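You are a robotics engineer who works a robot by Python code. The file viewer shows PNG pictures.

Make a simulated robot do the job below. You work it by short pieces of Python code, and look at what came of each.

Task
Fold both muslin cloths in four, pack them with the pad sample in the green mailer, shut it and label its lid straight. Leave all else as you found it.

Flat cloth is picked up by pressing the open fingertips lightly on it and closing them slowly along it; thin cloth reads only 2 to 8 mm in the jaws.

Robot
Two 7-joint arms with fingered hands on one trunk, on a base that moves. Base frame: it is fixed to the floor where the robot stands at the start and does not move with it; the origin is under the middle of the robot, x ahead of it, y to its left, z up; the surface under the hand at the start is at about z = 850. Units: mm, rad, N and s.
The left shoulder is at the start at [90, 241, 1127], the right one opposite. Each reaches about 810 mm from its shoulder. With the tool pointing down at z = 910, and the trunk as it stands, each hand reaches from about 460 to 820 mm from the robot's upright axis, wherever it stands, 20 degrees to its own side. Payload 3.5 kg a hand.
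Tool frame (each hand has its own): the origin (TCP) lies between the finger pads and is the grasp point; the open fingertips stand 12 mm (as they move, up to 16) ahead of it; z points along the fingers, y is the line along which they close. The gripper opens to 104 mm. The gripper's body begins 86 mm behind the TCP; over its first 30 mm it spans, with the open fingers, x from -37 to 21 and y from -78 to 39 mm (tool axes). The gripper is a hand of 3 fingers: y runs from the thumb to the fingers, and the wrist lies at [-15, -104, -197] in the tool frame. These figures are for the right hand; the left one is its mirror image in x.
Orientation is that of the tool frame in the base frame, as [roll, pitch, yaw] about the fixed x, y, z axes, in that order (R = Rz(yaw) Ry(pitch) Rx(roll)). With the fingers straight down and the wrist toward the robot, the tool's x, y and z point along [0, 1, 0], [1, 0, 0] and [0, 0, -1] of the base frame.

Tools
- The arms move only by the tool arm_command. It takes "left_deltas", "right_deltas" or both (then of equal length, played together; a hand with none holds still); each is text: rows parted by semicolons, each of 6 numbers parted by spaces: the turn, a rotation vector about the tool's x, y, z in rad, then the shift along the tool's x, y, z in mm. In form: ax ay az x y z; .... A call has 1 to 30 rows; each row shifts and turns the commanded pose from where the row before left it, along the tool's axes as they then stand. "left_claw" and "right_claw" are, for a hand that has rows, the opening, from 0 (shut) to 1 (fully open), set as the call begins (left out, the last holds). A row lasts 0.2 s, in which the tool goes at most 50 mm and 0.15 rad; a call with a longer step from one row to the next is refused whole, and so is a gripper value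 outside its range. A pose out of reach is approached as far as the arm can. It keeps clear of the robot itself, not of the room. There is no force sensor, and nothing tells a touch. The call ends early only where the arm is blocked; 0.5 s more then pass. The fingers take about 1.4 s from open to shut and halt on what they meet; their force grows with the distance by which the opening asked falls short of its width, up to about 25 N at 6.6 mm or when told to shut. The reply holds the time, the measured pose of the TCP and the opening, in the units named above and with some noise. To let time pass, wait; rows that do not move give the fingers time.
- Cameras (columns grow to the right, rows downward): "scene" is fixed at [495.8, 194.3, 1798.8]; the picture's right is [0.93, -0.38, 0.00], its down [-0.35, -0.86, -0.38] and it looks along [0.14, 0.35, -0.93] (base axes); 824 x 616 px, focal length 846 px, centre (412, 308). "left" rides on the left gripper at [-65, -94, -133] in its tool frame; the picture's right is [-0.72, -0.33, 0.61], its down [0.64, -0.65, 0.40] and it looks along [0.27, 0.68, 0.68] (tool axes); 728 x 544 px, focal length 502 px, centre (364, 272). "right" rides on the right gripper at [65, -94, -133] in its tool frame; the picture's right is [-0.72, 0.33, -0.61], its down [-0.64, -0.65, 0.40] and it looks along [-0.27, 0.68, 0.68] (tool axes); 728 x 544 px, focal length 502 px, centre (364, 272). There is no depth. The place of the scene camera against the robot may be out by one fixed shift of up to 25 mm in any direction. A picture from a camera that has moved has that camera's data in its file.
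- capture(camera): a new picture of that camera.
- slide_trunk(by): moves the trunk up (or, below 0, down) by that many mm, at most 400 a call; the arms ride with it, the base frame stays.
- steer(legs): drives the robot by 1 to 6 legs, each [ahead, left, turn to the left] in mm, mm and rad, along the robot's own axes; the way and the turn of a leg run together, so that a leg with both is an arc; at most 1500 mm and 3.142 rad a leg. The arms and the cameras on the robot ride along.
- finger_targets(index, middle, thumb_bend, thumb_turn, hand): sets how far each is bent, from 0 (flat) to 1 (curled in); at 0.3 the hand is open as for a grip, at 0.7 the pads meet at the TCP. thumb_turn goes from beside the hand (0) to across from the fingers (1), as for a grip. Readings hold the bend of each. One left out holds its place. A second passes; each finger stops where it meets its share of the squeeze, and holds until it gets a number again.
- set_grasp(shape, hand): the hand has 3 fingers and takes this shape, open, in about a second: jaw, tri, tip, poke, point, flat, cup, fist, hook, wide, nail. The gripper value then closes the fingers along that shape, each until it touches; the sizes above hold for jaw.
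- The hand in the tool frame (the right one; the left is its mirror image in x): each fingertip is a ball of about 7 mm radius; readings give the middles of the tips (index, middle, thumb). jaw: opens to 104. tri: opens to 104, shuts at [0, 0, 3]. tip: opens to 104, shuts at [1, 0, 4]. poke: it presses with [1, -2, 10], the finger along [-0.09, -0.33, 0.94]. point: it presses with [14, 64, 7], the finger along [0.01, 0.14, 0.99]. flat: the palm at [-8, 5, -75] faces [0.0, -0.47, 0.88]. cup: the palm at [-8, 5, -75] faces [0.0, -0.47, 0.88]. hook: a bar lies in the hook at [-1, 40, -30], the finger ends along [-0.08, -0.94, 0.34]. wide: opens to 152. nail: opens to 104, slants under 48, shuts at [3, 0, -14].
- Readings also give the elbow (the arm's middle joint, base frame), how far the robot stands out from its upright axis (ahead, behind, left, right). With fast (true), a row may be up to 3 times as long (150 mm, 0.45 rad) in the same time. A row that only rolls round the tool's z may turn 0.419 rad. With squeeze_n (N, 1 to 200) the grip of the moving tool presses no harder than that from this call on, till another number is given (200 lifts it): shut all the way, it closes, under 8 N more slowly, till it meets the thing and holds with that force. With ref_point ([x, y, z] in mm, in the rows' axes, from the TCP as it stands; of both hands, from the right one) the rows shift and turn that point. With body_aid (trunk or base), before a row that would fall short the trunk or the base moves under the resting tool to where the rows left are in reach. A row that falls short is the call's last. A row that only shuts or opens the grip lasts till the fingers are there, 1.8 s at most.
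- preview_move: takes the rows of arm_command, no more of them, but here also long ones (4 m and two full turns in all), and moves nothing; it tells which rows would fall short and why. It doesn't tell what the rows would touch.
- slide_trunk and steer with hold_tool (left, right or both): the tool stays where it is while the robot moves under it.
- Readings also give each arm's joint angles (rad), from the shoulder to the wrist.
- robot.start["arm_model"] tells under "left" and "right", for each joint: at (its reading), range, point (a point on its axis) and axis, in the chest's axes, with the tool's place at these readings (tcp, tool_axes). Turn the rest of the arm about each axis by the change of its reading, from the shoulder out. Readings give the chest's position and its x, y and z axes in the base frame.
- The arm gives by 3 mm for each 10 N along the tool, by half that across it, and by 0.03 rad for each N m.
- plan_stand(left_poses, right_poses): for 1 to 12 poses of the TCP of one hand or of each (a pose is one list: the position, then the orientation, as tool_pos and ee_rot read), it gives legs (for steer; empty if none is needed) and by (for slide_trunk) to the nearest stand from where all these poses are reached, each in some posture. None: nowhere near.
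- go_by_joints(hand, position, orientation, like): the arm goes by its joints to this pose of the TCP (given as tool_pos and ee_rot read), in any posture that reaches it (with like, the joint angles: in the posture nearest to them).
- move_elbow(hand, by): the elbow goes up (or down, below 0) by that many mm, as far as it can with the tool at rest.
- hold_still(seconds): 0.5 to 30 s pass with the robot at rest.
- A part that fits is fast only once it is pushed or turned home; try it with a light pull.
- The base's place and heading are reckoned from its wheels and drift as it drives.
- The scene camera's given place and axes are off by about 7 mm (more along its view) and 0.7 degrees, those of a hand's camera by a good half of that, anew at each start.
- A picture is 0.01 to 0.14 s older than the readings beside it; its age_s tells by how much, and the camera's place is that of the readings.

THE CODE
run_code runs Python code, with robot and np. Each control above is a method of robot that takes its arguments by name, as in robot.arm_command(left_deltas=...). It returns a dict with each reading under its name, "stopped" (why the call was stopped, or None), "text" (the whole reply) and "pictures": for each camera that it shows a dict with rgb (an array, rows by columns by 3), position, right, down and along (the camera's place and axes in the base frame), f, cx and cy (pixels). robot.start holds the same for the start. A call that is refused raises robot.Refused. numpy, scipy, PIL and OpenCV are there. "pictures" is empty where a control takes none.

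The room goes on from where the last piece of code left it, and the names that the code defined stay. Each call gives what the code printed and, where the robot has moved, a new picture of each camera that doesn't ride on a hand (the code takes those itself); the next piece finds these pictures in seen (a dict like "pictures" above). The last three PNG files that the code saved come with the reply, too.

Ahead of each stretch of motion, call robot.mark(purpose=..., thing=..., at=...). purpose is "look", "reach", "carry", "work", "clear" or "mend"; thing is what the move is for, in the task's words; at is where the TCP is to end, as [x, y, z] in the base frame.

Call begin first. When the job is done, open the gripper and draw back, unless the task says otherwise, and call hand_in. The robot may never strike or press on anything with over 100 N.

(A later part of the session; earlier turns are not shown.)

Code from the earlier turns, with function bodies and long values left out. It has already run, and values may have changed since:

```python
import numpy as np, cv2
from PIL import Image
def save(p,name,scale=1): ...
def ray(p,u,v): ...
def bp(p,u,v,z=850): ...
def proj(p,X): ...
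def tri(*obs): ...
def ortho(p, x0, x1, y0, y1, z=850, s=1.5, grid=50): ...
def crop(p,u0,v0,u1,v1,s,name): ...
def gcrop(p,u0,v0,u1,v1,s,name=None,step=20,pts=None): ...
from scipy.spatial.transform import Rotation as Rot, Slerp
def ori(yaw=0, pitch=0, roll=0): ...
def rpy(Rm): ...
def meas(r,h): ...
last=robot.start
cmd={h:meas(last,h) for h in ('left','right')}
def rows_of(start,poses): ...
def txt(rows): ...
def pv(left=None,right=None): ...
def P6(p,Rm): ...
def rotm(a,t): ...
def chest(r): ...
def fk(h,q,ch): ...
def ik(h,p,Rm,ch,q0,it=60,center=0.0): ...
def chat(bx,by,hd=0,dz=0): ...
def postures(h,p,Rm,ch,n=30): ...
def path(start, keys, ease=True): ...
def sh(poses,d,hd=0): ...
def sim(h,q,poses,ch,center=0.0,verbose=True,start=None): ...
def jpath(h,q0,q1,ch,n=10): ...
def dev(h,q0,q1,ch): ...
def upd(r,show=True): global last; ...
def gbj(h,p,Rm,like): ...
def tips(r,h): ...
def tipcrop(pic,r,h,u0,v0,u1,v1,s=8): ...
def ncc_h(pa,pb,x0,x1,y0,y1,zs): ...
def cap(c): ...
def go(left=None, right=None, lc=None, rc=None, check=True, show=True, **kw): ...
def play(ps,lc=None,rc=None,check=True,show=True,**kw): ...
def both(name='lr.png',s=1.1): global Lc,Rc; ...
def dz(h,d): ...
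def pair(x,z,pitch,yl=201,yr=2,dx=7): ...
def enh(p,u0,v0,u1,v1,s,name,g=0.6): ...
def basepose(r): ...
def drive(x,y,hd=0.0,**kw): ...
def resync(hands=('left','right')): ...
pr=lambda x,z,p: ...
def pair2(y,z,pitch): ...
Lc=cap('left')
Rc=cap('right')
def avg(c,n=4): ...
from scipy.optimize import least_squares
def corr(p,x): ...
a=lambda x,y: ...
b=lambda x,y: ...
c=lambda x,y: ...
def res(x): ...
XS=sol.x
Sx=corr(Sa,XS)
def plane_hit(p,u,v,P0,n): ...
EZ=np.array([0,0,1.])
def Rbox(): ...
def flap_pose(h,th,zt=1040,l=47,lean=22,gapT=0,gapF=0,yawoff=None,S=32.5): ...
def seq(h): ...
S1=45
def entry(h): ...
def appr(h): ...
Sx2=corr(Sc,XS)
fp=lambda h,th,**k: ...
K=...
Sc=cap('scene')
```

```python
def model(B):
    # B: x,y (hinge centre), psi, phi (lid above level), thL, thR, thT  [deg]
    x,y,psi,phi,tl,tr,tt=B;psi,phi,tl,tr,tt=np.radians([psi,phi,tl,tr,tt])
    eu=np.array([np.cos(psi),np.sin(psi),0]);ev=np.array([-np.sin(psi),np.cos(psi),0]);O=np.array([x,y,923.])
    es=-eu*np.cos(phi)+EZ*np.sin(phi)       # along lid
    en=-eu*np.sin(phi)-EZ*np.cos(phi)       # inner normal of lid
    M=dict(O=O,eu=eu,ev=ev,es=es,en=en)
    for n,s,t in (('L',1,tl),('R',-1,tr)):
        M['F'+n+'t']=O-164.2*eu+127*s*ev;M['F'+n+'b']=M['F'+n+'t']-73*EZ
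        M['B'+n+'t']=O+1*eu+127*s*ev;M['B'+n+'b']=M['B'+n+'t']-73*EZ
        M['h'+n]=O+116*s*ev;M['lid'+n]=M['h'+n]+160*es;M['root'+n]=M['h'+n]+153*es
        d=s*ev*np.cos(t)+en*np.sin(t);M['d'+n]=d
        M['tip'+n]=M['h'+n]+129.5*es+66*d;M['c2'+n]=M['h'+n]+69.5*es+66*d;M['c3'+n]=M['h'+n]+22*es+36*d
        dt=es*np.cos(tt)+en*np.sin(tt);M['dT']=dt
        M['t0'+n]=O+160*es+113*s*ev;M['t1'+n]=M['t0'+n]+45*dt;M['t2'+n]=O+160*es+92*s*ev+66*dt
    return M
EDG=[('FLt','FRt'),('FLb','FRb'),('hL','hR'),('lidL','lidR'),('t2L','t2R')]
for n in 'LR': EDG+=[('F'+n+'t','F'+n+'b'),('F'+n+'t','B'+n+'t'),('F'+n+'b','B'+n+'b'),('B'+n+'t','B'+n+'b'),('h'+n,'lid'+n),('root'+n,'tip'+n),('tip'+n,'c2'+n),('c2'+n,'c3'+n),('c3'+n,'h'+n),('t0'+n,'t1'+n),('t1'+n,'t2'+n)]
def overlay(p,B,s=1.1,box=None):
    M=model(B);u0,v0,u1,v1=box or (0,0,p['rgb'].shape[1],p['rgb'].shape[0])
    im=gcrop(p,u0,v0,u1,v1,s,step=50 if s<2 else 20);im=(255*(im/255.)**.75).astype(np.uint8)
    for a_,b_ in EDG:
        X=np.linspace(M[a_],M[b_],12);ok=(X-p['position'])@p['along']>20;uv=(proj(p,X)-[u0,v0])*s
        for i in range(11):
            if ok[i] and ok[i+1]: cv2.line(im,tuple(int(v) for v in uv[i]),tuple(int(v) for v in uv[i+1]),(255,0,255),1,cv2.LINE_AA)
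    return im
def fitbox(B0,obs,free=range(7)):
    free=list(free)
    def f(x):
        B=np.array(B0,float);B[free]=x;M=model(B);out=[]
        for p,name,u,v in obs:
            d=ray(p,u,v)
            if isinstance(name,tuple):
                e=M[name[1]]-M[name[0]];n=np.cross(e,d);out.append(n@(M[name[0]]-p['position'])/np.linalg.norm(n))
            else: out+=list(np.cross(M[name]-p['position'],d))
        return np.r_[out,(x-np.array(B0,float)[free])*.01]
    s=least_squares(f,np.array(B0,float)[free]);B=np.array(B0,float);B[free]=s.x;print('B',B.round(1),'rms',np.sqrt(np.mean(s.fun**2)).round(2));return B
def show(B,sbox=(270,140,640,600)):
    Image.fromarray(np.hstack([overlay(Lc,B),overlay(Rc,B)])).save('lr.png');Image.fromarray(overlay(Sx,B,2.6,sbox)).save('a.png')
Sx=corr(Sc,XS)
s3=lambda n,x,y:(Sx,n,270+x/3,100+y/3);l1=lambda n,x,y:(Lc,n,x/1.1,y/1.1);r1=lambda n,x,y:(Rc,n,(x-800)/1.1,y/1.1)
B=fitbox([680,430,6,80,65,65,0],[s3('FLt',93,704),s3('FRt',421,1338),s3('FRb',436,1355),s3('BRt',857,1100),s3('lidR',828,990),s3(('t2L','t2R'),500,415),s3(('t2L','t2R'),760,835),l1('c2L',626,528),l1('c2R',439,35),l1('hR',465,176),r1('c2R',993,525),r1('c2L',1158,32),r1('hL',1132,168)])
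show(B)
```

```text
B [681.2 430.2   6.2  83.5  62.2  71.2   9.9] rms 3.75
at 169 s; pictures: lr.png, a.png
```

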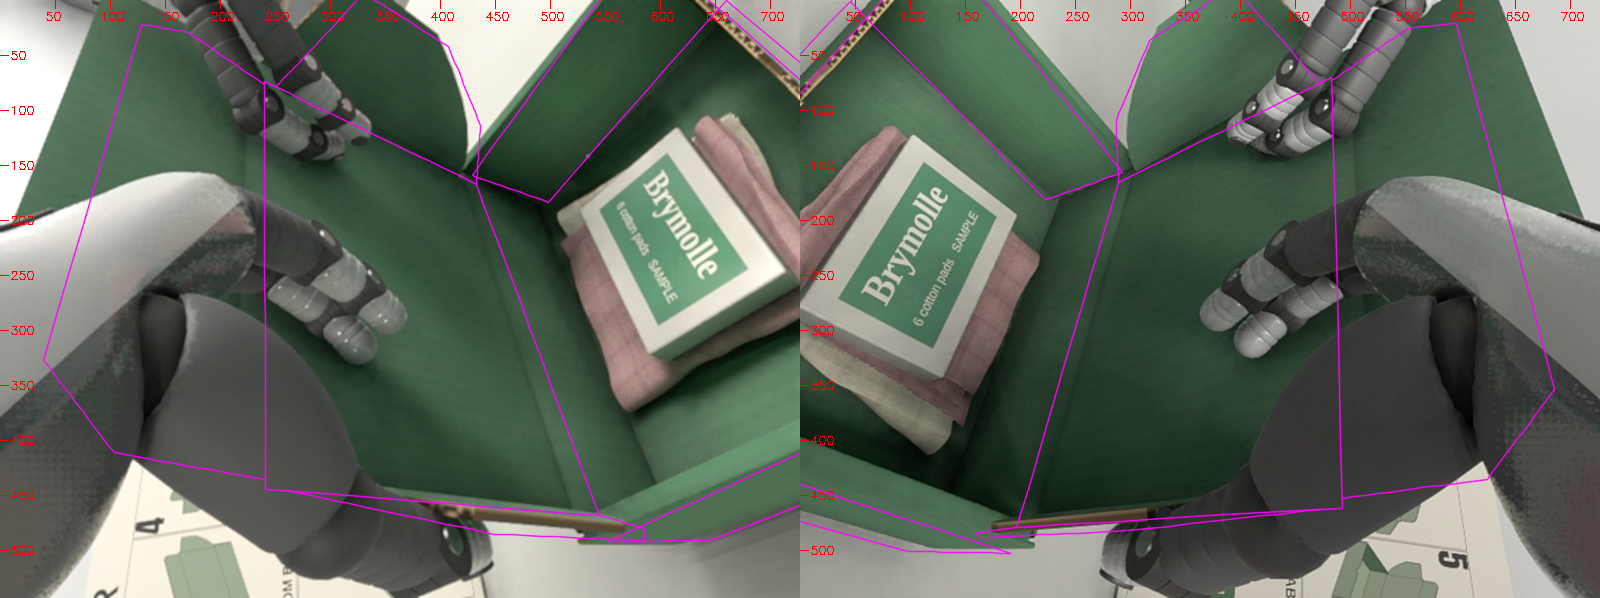

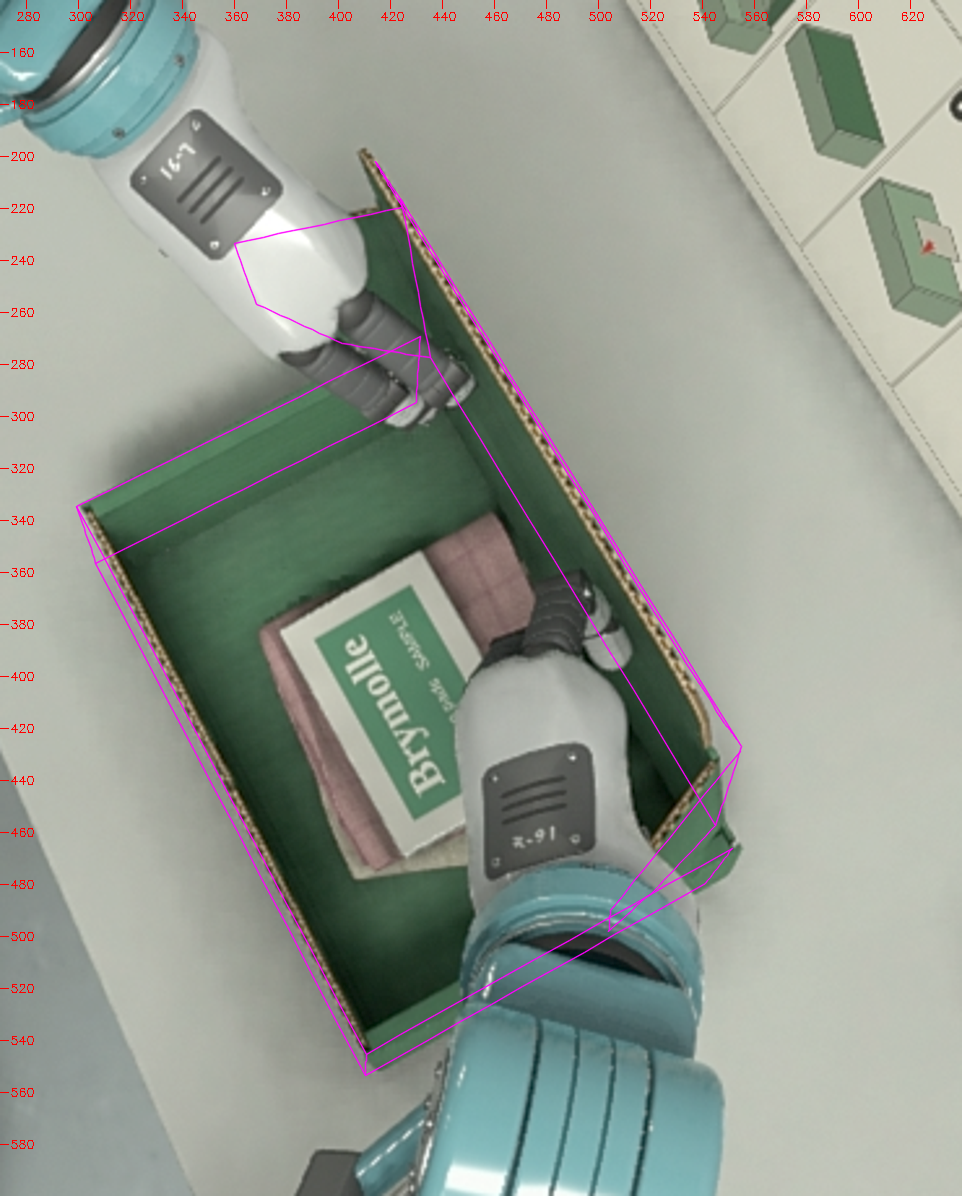

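```python
_model0=model
def model(B):
    M=_model0(B[:7])
    if len(B)>7:
        piv=(M['FLb']+M['FRb'])/2;Z=Rot.from_rotvec(-M['ev']*np.radians(B[7])).as_matrix()
        for k in M:
            M[k]=Z@M[k] if k in ('eu','ev','es','en','dL','dR','dT') else piv+Z@(M[k]-piv)
    return M
obs=[s3('FLt',93,704),s3('FRt',421,1338),s3('FRb',436,1355),s3('BRt',857,1100),s3('lidR',828,990),s3(('t2L','t2R'),500,415),s3(('t2L','t2R'),760,835),l1('c2L',626,528),l1('c2R',439,35),l1('hR',465,176),r1('c2R',993,525),r1('c2L',1158,32),r1('hL',1132,168),l1(('lidL','lidR'),245,150),r1(('lidL','lidR'),1355,160),l1(('t2L','t2R'),55,100),r1(('t2L','t2R'),1540,90)]
B=fitbox(list(B)+[3],obs,range(8));show(B)
M=model(B)
for h,n in (('left','L'),('right','R')):
    T=tips(last,h)
    for X in T: d=X-M['h'+n];print(h,'s',(d@M['es']).round(1),'a',(d@M['ev']*(1 if n=='L' else -1)).round(1),'b',(d@M['en']).round(1))
```

```text
B [687.3 430.2   6.1  85.4  63.8  73.6   0.    5.5] rms 1.45
left s 113.4 a -54.7 b 25.3
left s 116.3 a -48.7 b 9.9
left s 111.7 a 29.8 b 35.8
right s 114.2 a -63.0 b 28.2
right s 118.0 a -59.9 b 12.4
right s 111.9 a 24.1 b 48.9
at 169 s; pictures: lr.png, a.png
```

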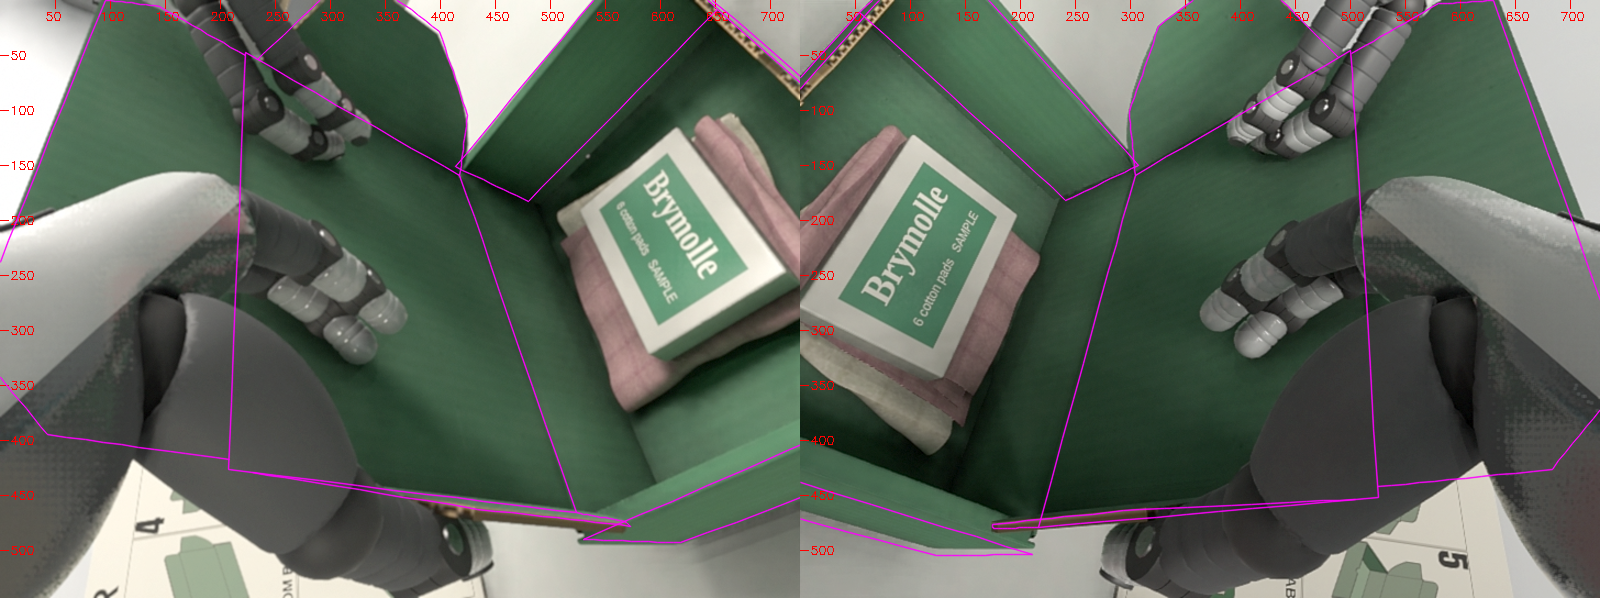

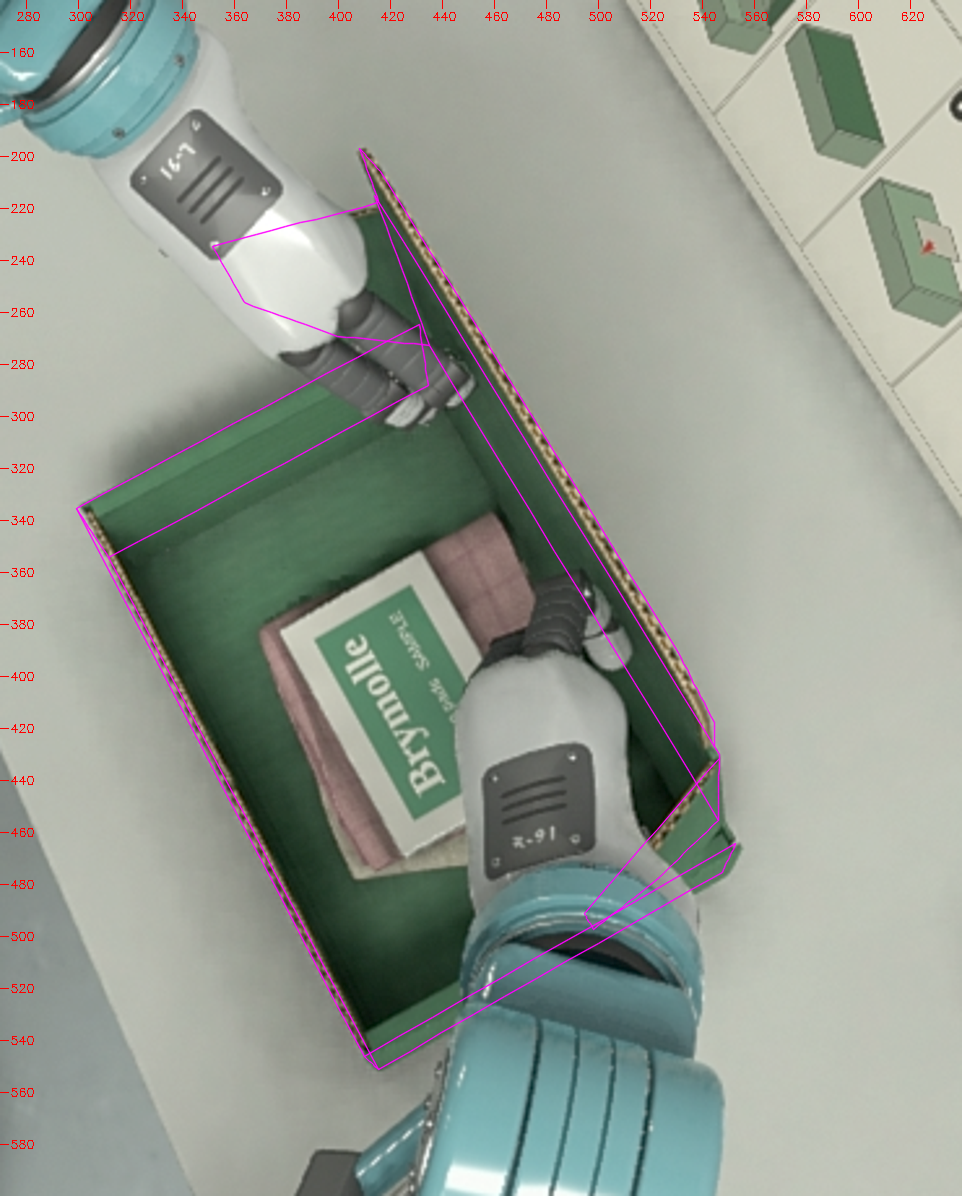

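```python
def thumb_arc(h,Bt,th,Q,S,l=47,s_=110):
    M=model(Bt);n='L' if h=='left' else 'R';sg=1 if h=='left' else -1;t=np.radians(th);rr=9.5
    T=M['h'+n]+s_*M['es']+sg*M['ev']*(l*np.cos(t)+rr*np.sin(t))+M['en']*(l*np.sin(t)-rr*np.cos(t))
    return T-Q@np.array([0,-S,3.]),Q
Bt=[679,430,5.5,83,0,0,0]
K={}
for h in ('left','right'):
    Q=cmd[h][1];K[h]=[(5,*thumb_arc(h,Bt,98,Q,23)),(9,*thumb_arc(h,Bt,118,Q,23,s_=109)),(13,*thumb_arc(h,Bt,135,Q,23,s_=108)),(15,*thumb_arc(h,Bt,135,Q,23,s_=108))]
    print(h,cmd[h][0],[k[1].round() for k in K[h]])
robot.mark(purpose='work',thing='green mailer side flaps',at=[float(v) for v in K['right'][-1][1]])
r=go(K['left'],K['right'],lc=.3,rc=.3)
both('lr0.png');Sc=cap('scene');Sx=corr(Sc,XS);gcrop(Sc,270,100,640,600,3,'b.png')
```

```text
left [ 620.94  525.19 1047.48] [array([ 613.,  521., 1032.]), array([ 616.,  504., 1031.]), array([ 624.,  492., 1030.]), array([ 624.,  492., 1030.])]
right [ 635.05  328.37 1047.48] [array([ 632.,  328., 1032.]), array([ 633.,  345., 1031.]), array([ 638.,  358., 1030.]), array([ 638.,  358., 1030.])]
t 172.0 stopped None base [23.6, 429.0, 0.003] chest [94.1, 428.5, 1134.8]
left [ 622.7  492.7 1030.8] err [-0.9  0.5  0.3] rot err [0.2 0.1 0. ] w 29.9 q [ 1.86  0.62 -1.46  1.7   1.42 -0.93 -0.21] elb [372.8, 822.6, 1160.4]
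right [ 637.9  357.4 1031.9] err [ 0.3 -0.9  1.4] rot err [ 0.1 -0.2 -0.1] w 30.5 q [ 1.82  0.61 -1.41  1.58  1.61 -0.93 -0.54] elb [375.1, 35.6, 1150.8]
at 172 s; pictures: scene, lr0.png, b.png
```

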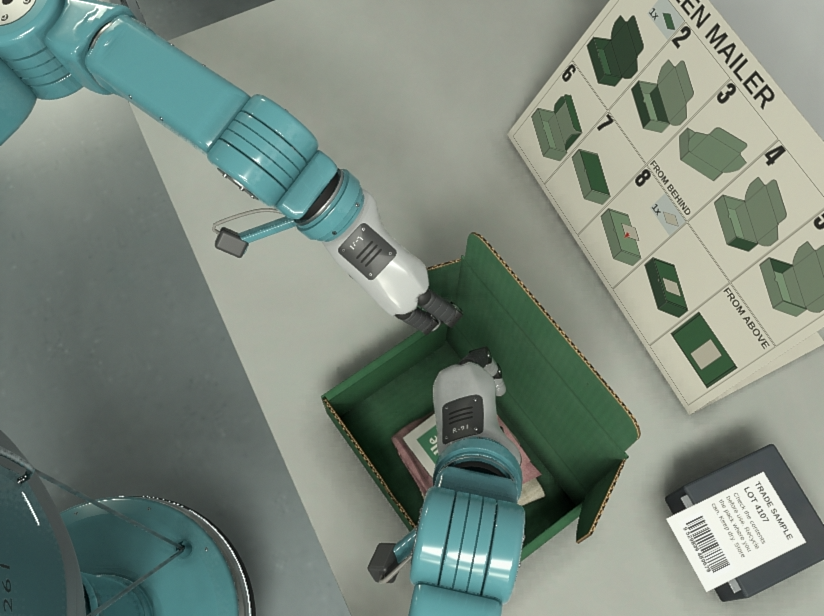

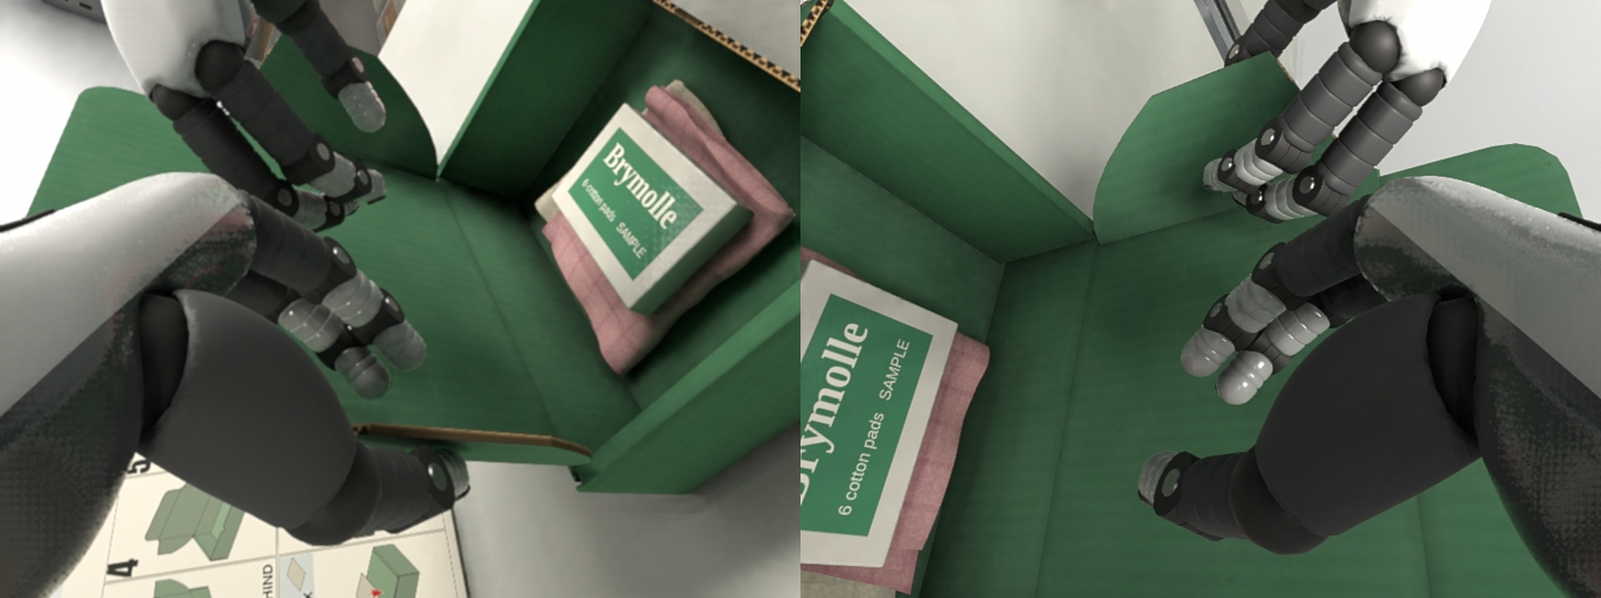

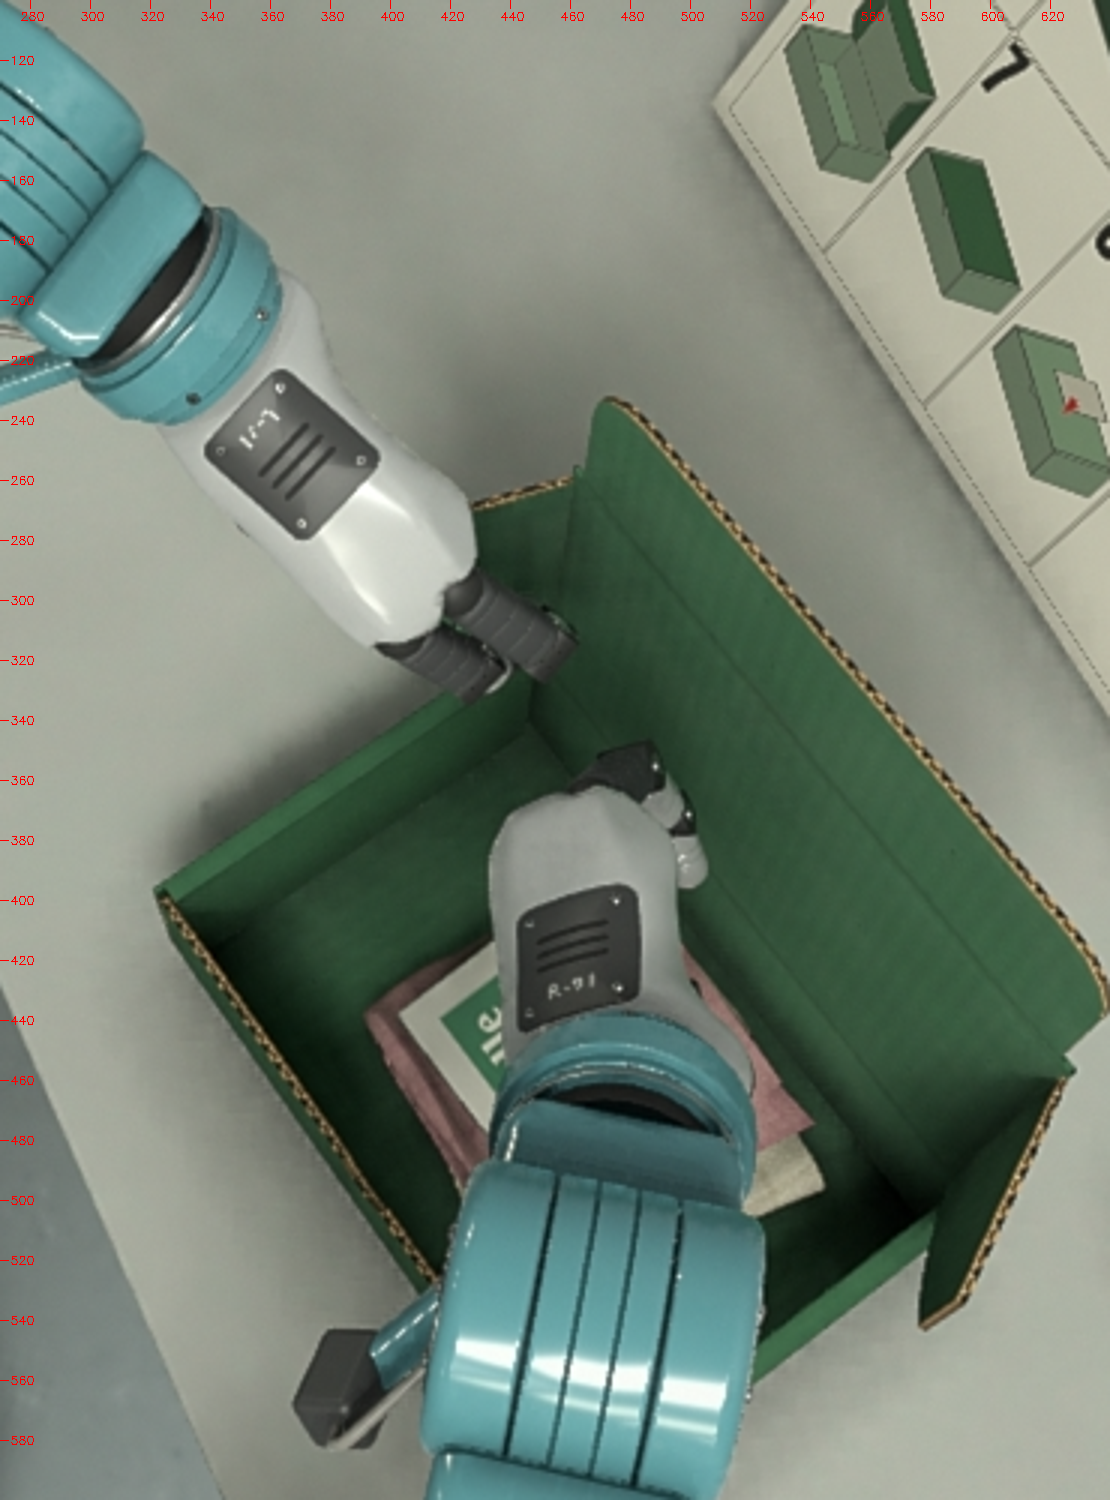

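```python
obs=[s3('FLt',153,888),s3('lidL',577,466),s3('lidR',1076,1072),s3('tipR',965,1301),s3('c2R',923,1328),s3(('t2L','t2R'),700,487),s3(('t2L','t2R'),1040,895),s3(('FLt','FRt'),400,1240),s3(('rootL','tipL'),490,503),
 l1('c2L',551,440),l1('hR',437,181),l1('BLt',578,490),l1('tipR',281,35),r1('c2L',1154,96),r1('tipL',1274,51),r1('hL',1099,244)]
B=fitbox([700,370,17,90,60,55,0,0],obs,range(8));show(B,(290,200,680,616))
def rel(B):
    M=model(B)
    for h,n in (('left','L'),('right','R')):
        for X in tips(last,h): d=X-M['h'+n];print(h,'s',(d@M['es']).round(1),'a',(d@M['ev']*(1 if n=='L' else -1)).round(1),'b',(d@M['en']).round(1))
rel(B)
```

```text
B [692.4 379.8  13.8  92.9  63.4  61.9   2.3   1.4] rms 1.57
left s 98.8 a -12.1 b 44.2
left s 105.9 a -10.6 b 28.1
left s 97.3 a 33.0 b 42.4
right s 99.4 a -129.3 b 53.6
right s 106.8 a -123.5 b 39.4
right s 97.4 a -87.4 b 67.2
at 172 s; pictures: lr.png, a.png
```

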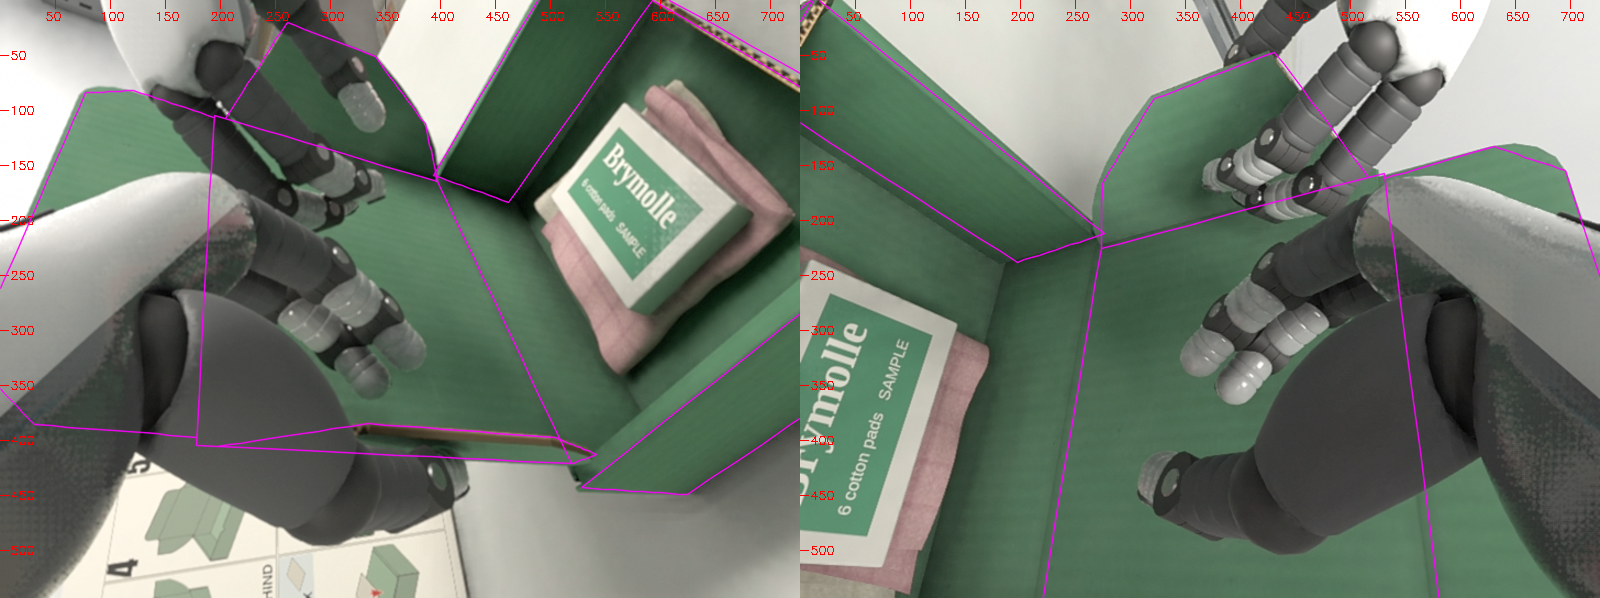

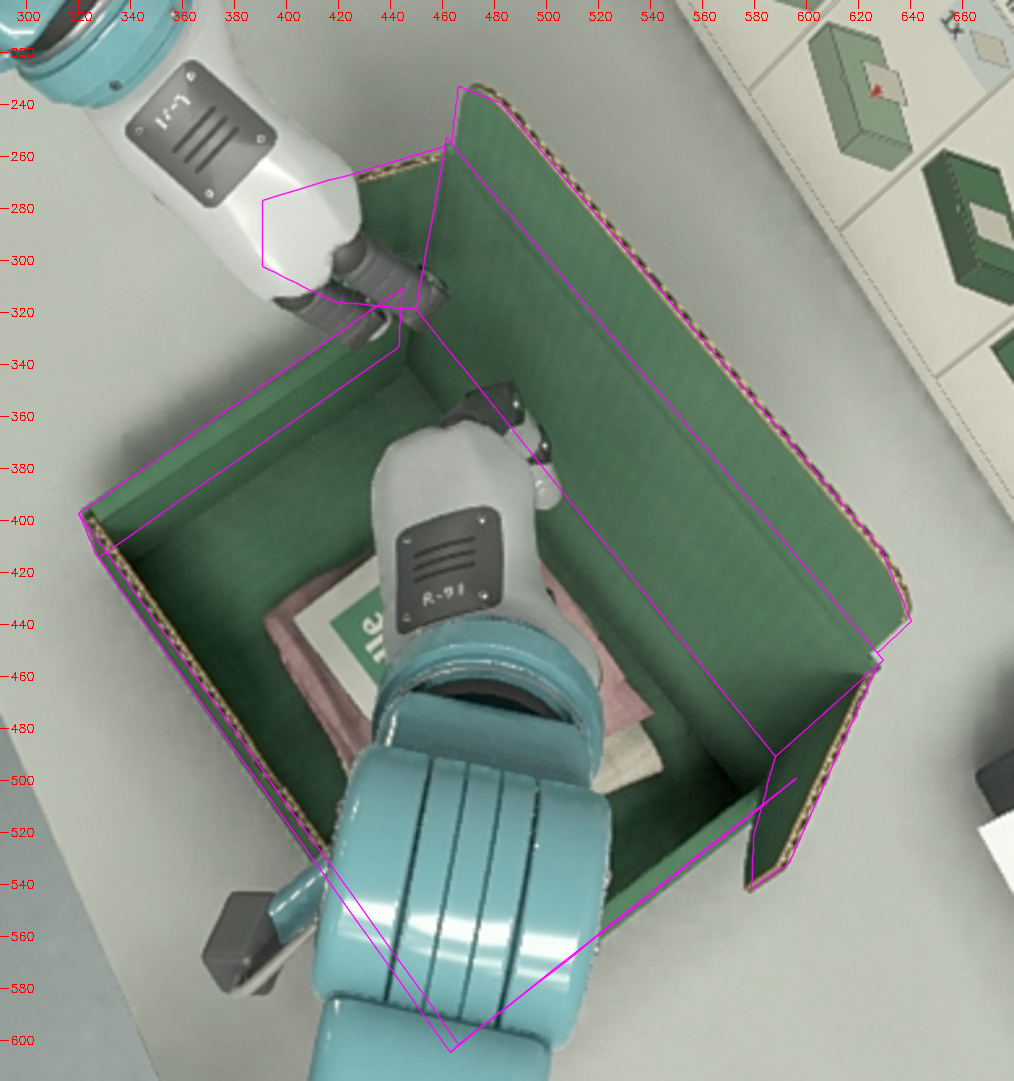

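```python
B[7]=0;B[3]=91.5
def pinch_pose(h,Bt,th,yo,lean=30,l=45,s_=120):
    M=model(Bt);n='L' if h=='left' else 'R';sg=1 if h=='left' else -1;t=np.radians(th)
    T=M['h'+n]+s_*M['es']+l*(sg*M['ev']*np.cos(t)+M['en']*np.sin(t))
    Q=np.c_[M['eu'],M['ev'],EZ]@Rot.from_euler('y',-lean,degrees=True).as_matrix()@ori(-sg*(90-yo))
    return T-Q@np.array([sg*1.5,-2,4.]),Q
pR,QR=pinch_pose('right',B,62,-10);pL,QL=pinch_pose('left',B,59,-10);print(pL,pR)
kR=[(4,cmd['right'][0]+[-4,-8,48],cmd['right'][1]),(11,pR+[-14,-3,45],QR),(16,pR,QR)]
kL=[(3,*cmd['left']),(12,pL,QL)]
robot.mark(purpose='mend',thing='green mailer side flaps',at=[float(v) for v in pR])
r=go(kL,kR,lc=.45,rc=.45)
both('lr0.png');Sc=cap('scene');Sx=corr(Sc,XS);show(B,(290,200,680,616))
```

```text
[ 621.64  504.01 1046.52] [ 685.74  238.76 1046.55]
t 175.8 stopped None base [23.6, 429.0, 0.003] chest [94.2, 428.4, 1134.4]
left [ 620.6  504.2 1046.6] err [-1.   0.2  0.1] rot err [0.  0.2 0.1] w 44.8 q [ 1.92  0.58 -1.45  1.64  1.54 -1.06 -0.56] elb [378.9, 810.5, 1176.6]
right [ 685.3  237.3 1047.5] err [-0.4 -1.5  0.9] rot err [ 0.   0.2 -0.3] w 45.2 q [ 1.82  0.56 -1.25  0.95  1.99 -1.43 -1.73] elb [383.9, 54.8, 1153.9]
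at 176 s; pictures: scene, lr0.png, lr.png, a.png
```

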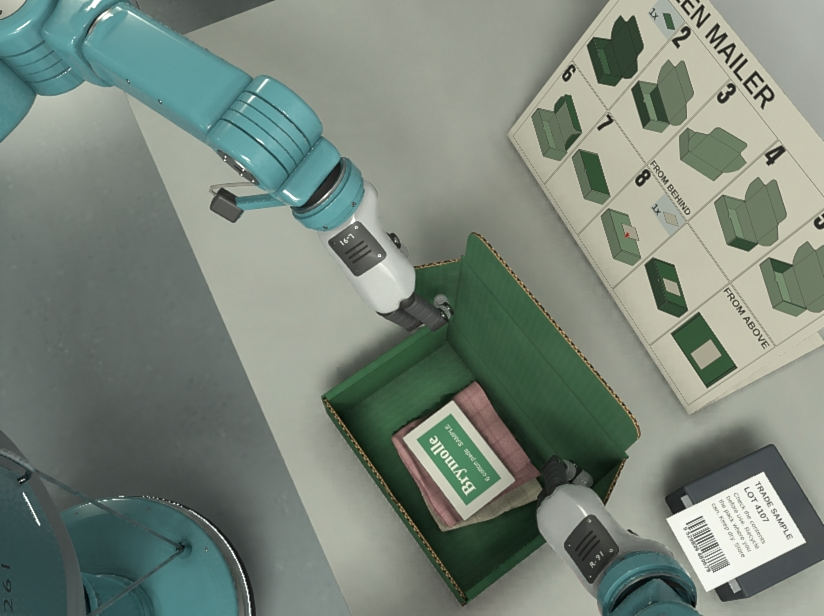

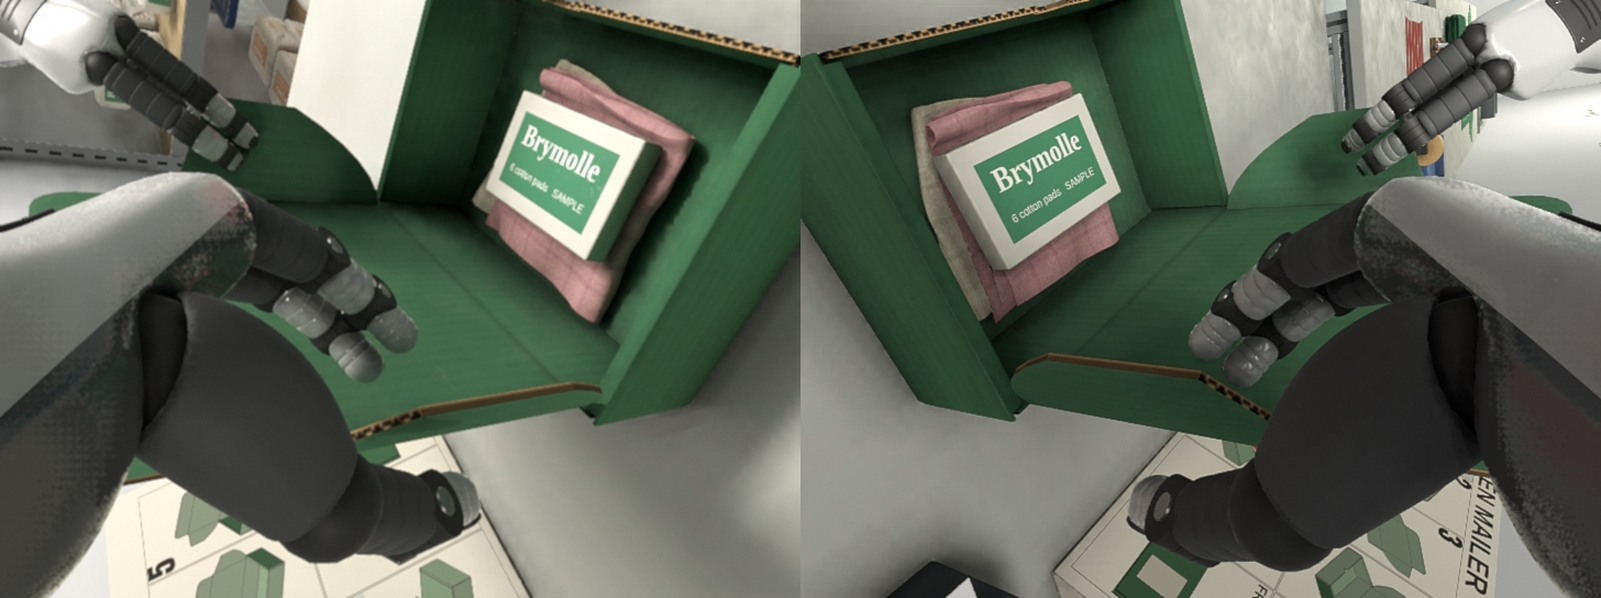

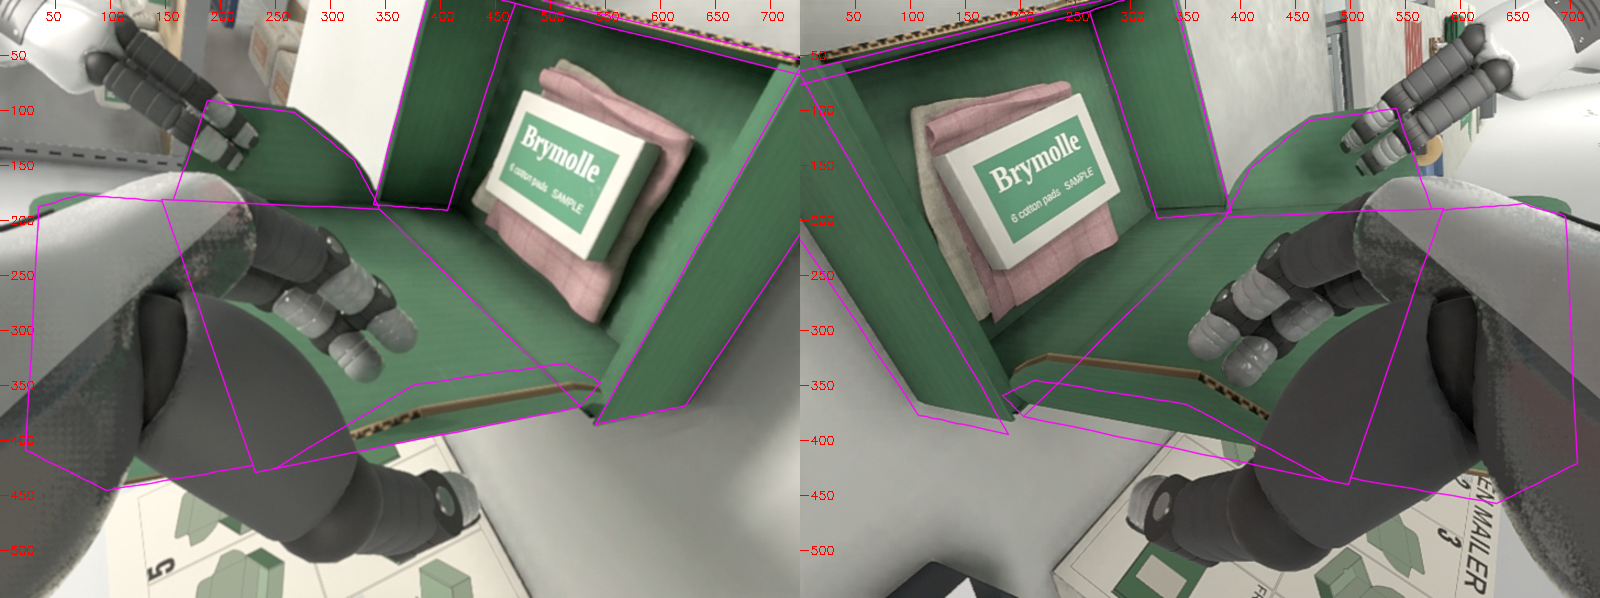

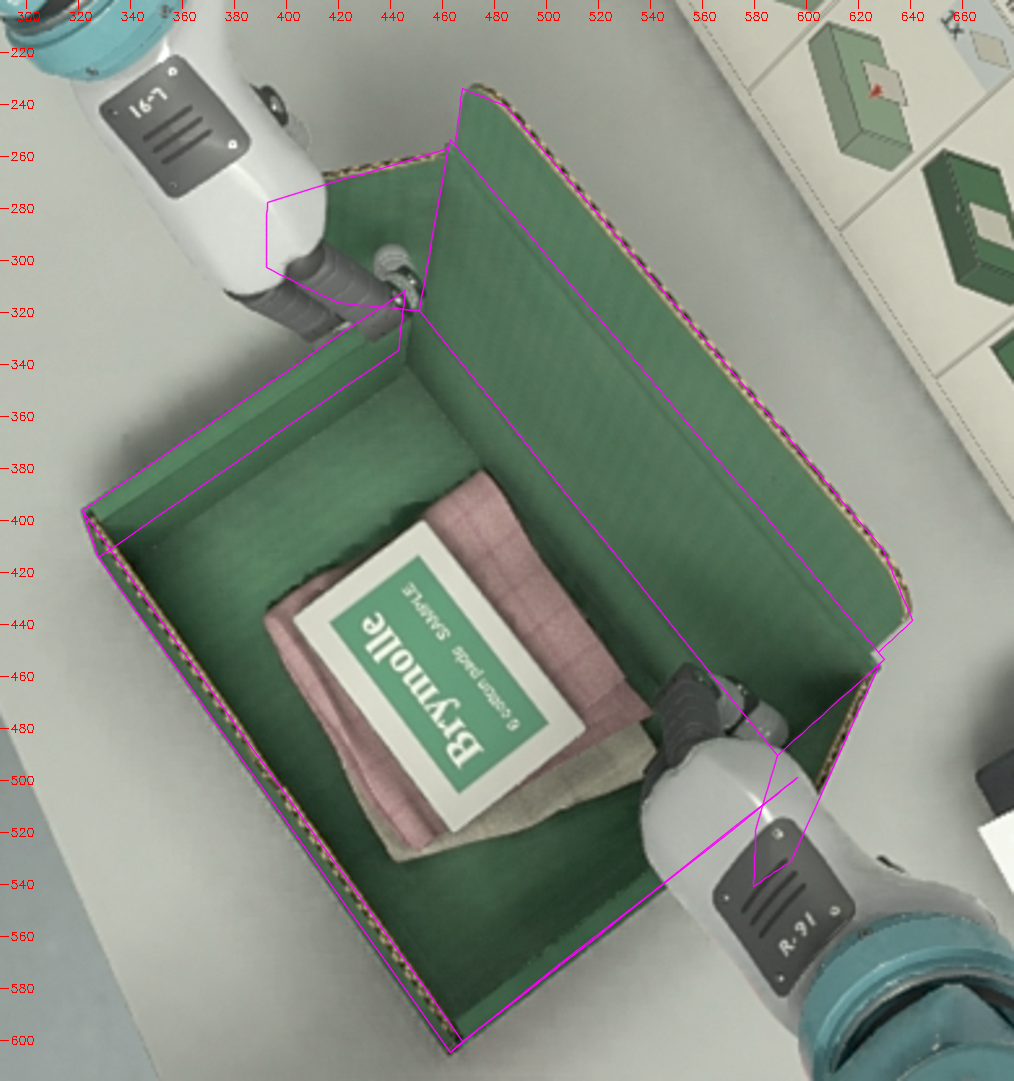

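```python
robot.mark(purpose='work',thing='green mailer side flaps',at=[float(v) for v in pR])
r=go([(5,cmd['left'][0]+[0,1,0],cmd['left'][1])],[(5,cmd['right'][0]+[-2,4,0],cmd['right'][1])],lc=0,rc=0,squeeze_n=14)
for h in ('left','right'): print(r[h+'_fingertips'])
both('lr0.png');Sc=cap('scene');Sx=corr(Sc,XS);show(B,(290,200,680,616))
```

```text
t 178.8 stopped None base [23.6, 429.0, 0.003] chest [94.2, 428.6, 1134.4]
left [ 620.7  504.3 1047. ] err [-0.9 -0.7  0.5] rot err [-0.3  0.2 -0.2] w 0.6 q [ 1.92  0.59 -1.45  1.65  1.55 -1.05 -0.57] elb [374.8, 812.1, 1175.4]
right [ 684.5  242.1 1047.8] err [ 0.8 -0.7  1.2] rot err [ 0.1  0.1 -0.1] w 2.6 q [ 1.82  0.56 -1.25  0.97  1.98 -1.42 -1.71] elb [383.0, 52.3, 1154.0]
[[-5.4, 0.6, 3.1], [11.7, 6.9, 5.2], [0.6, -11.4, 2.5]]
[[6.8, 1.4, 3.1], [-10.7, 8.8, 3.8], [0.1, -10.2, 2.2]]
at 179 s; pictures: scene, lr0.png, lr.png, a.png
```

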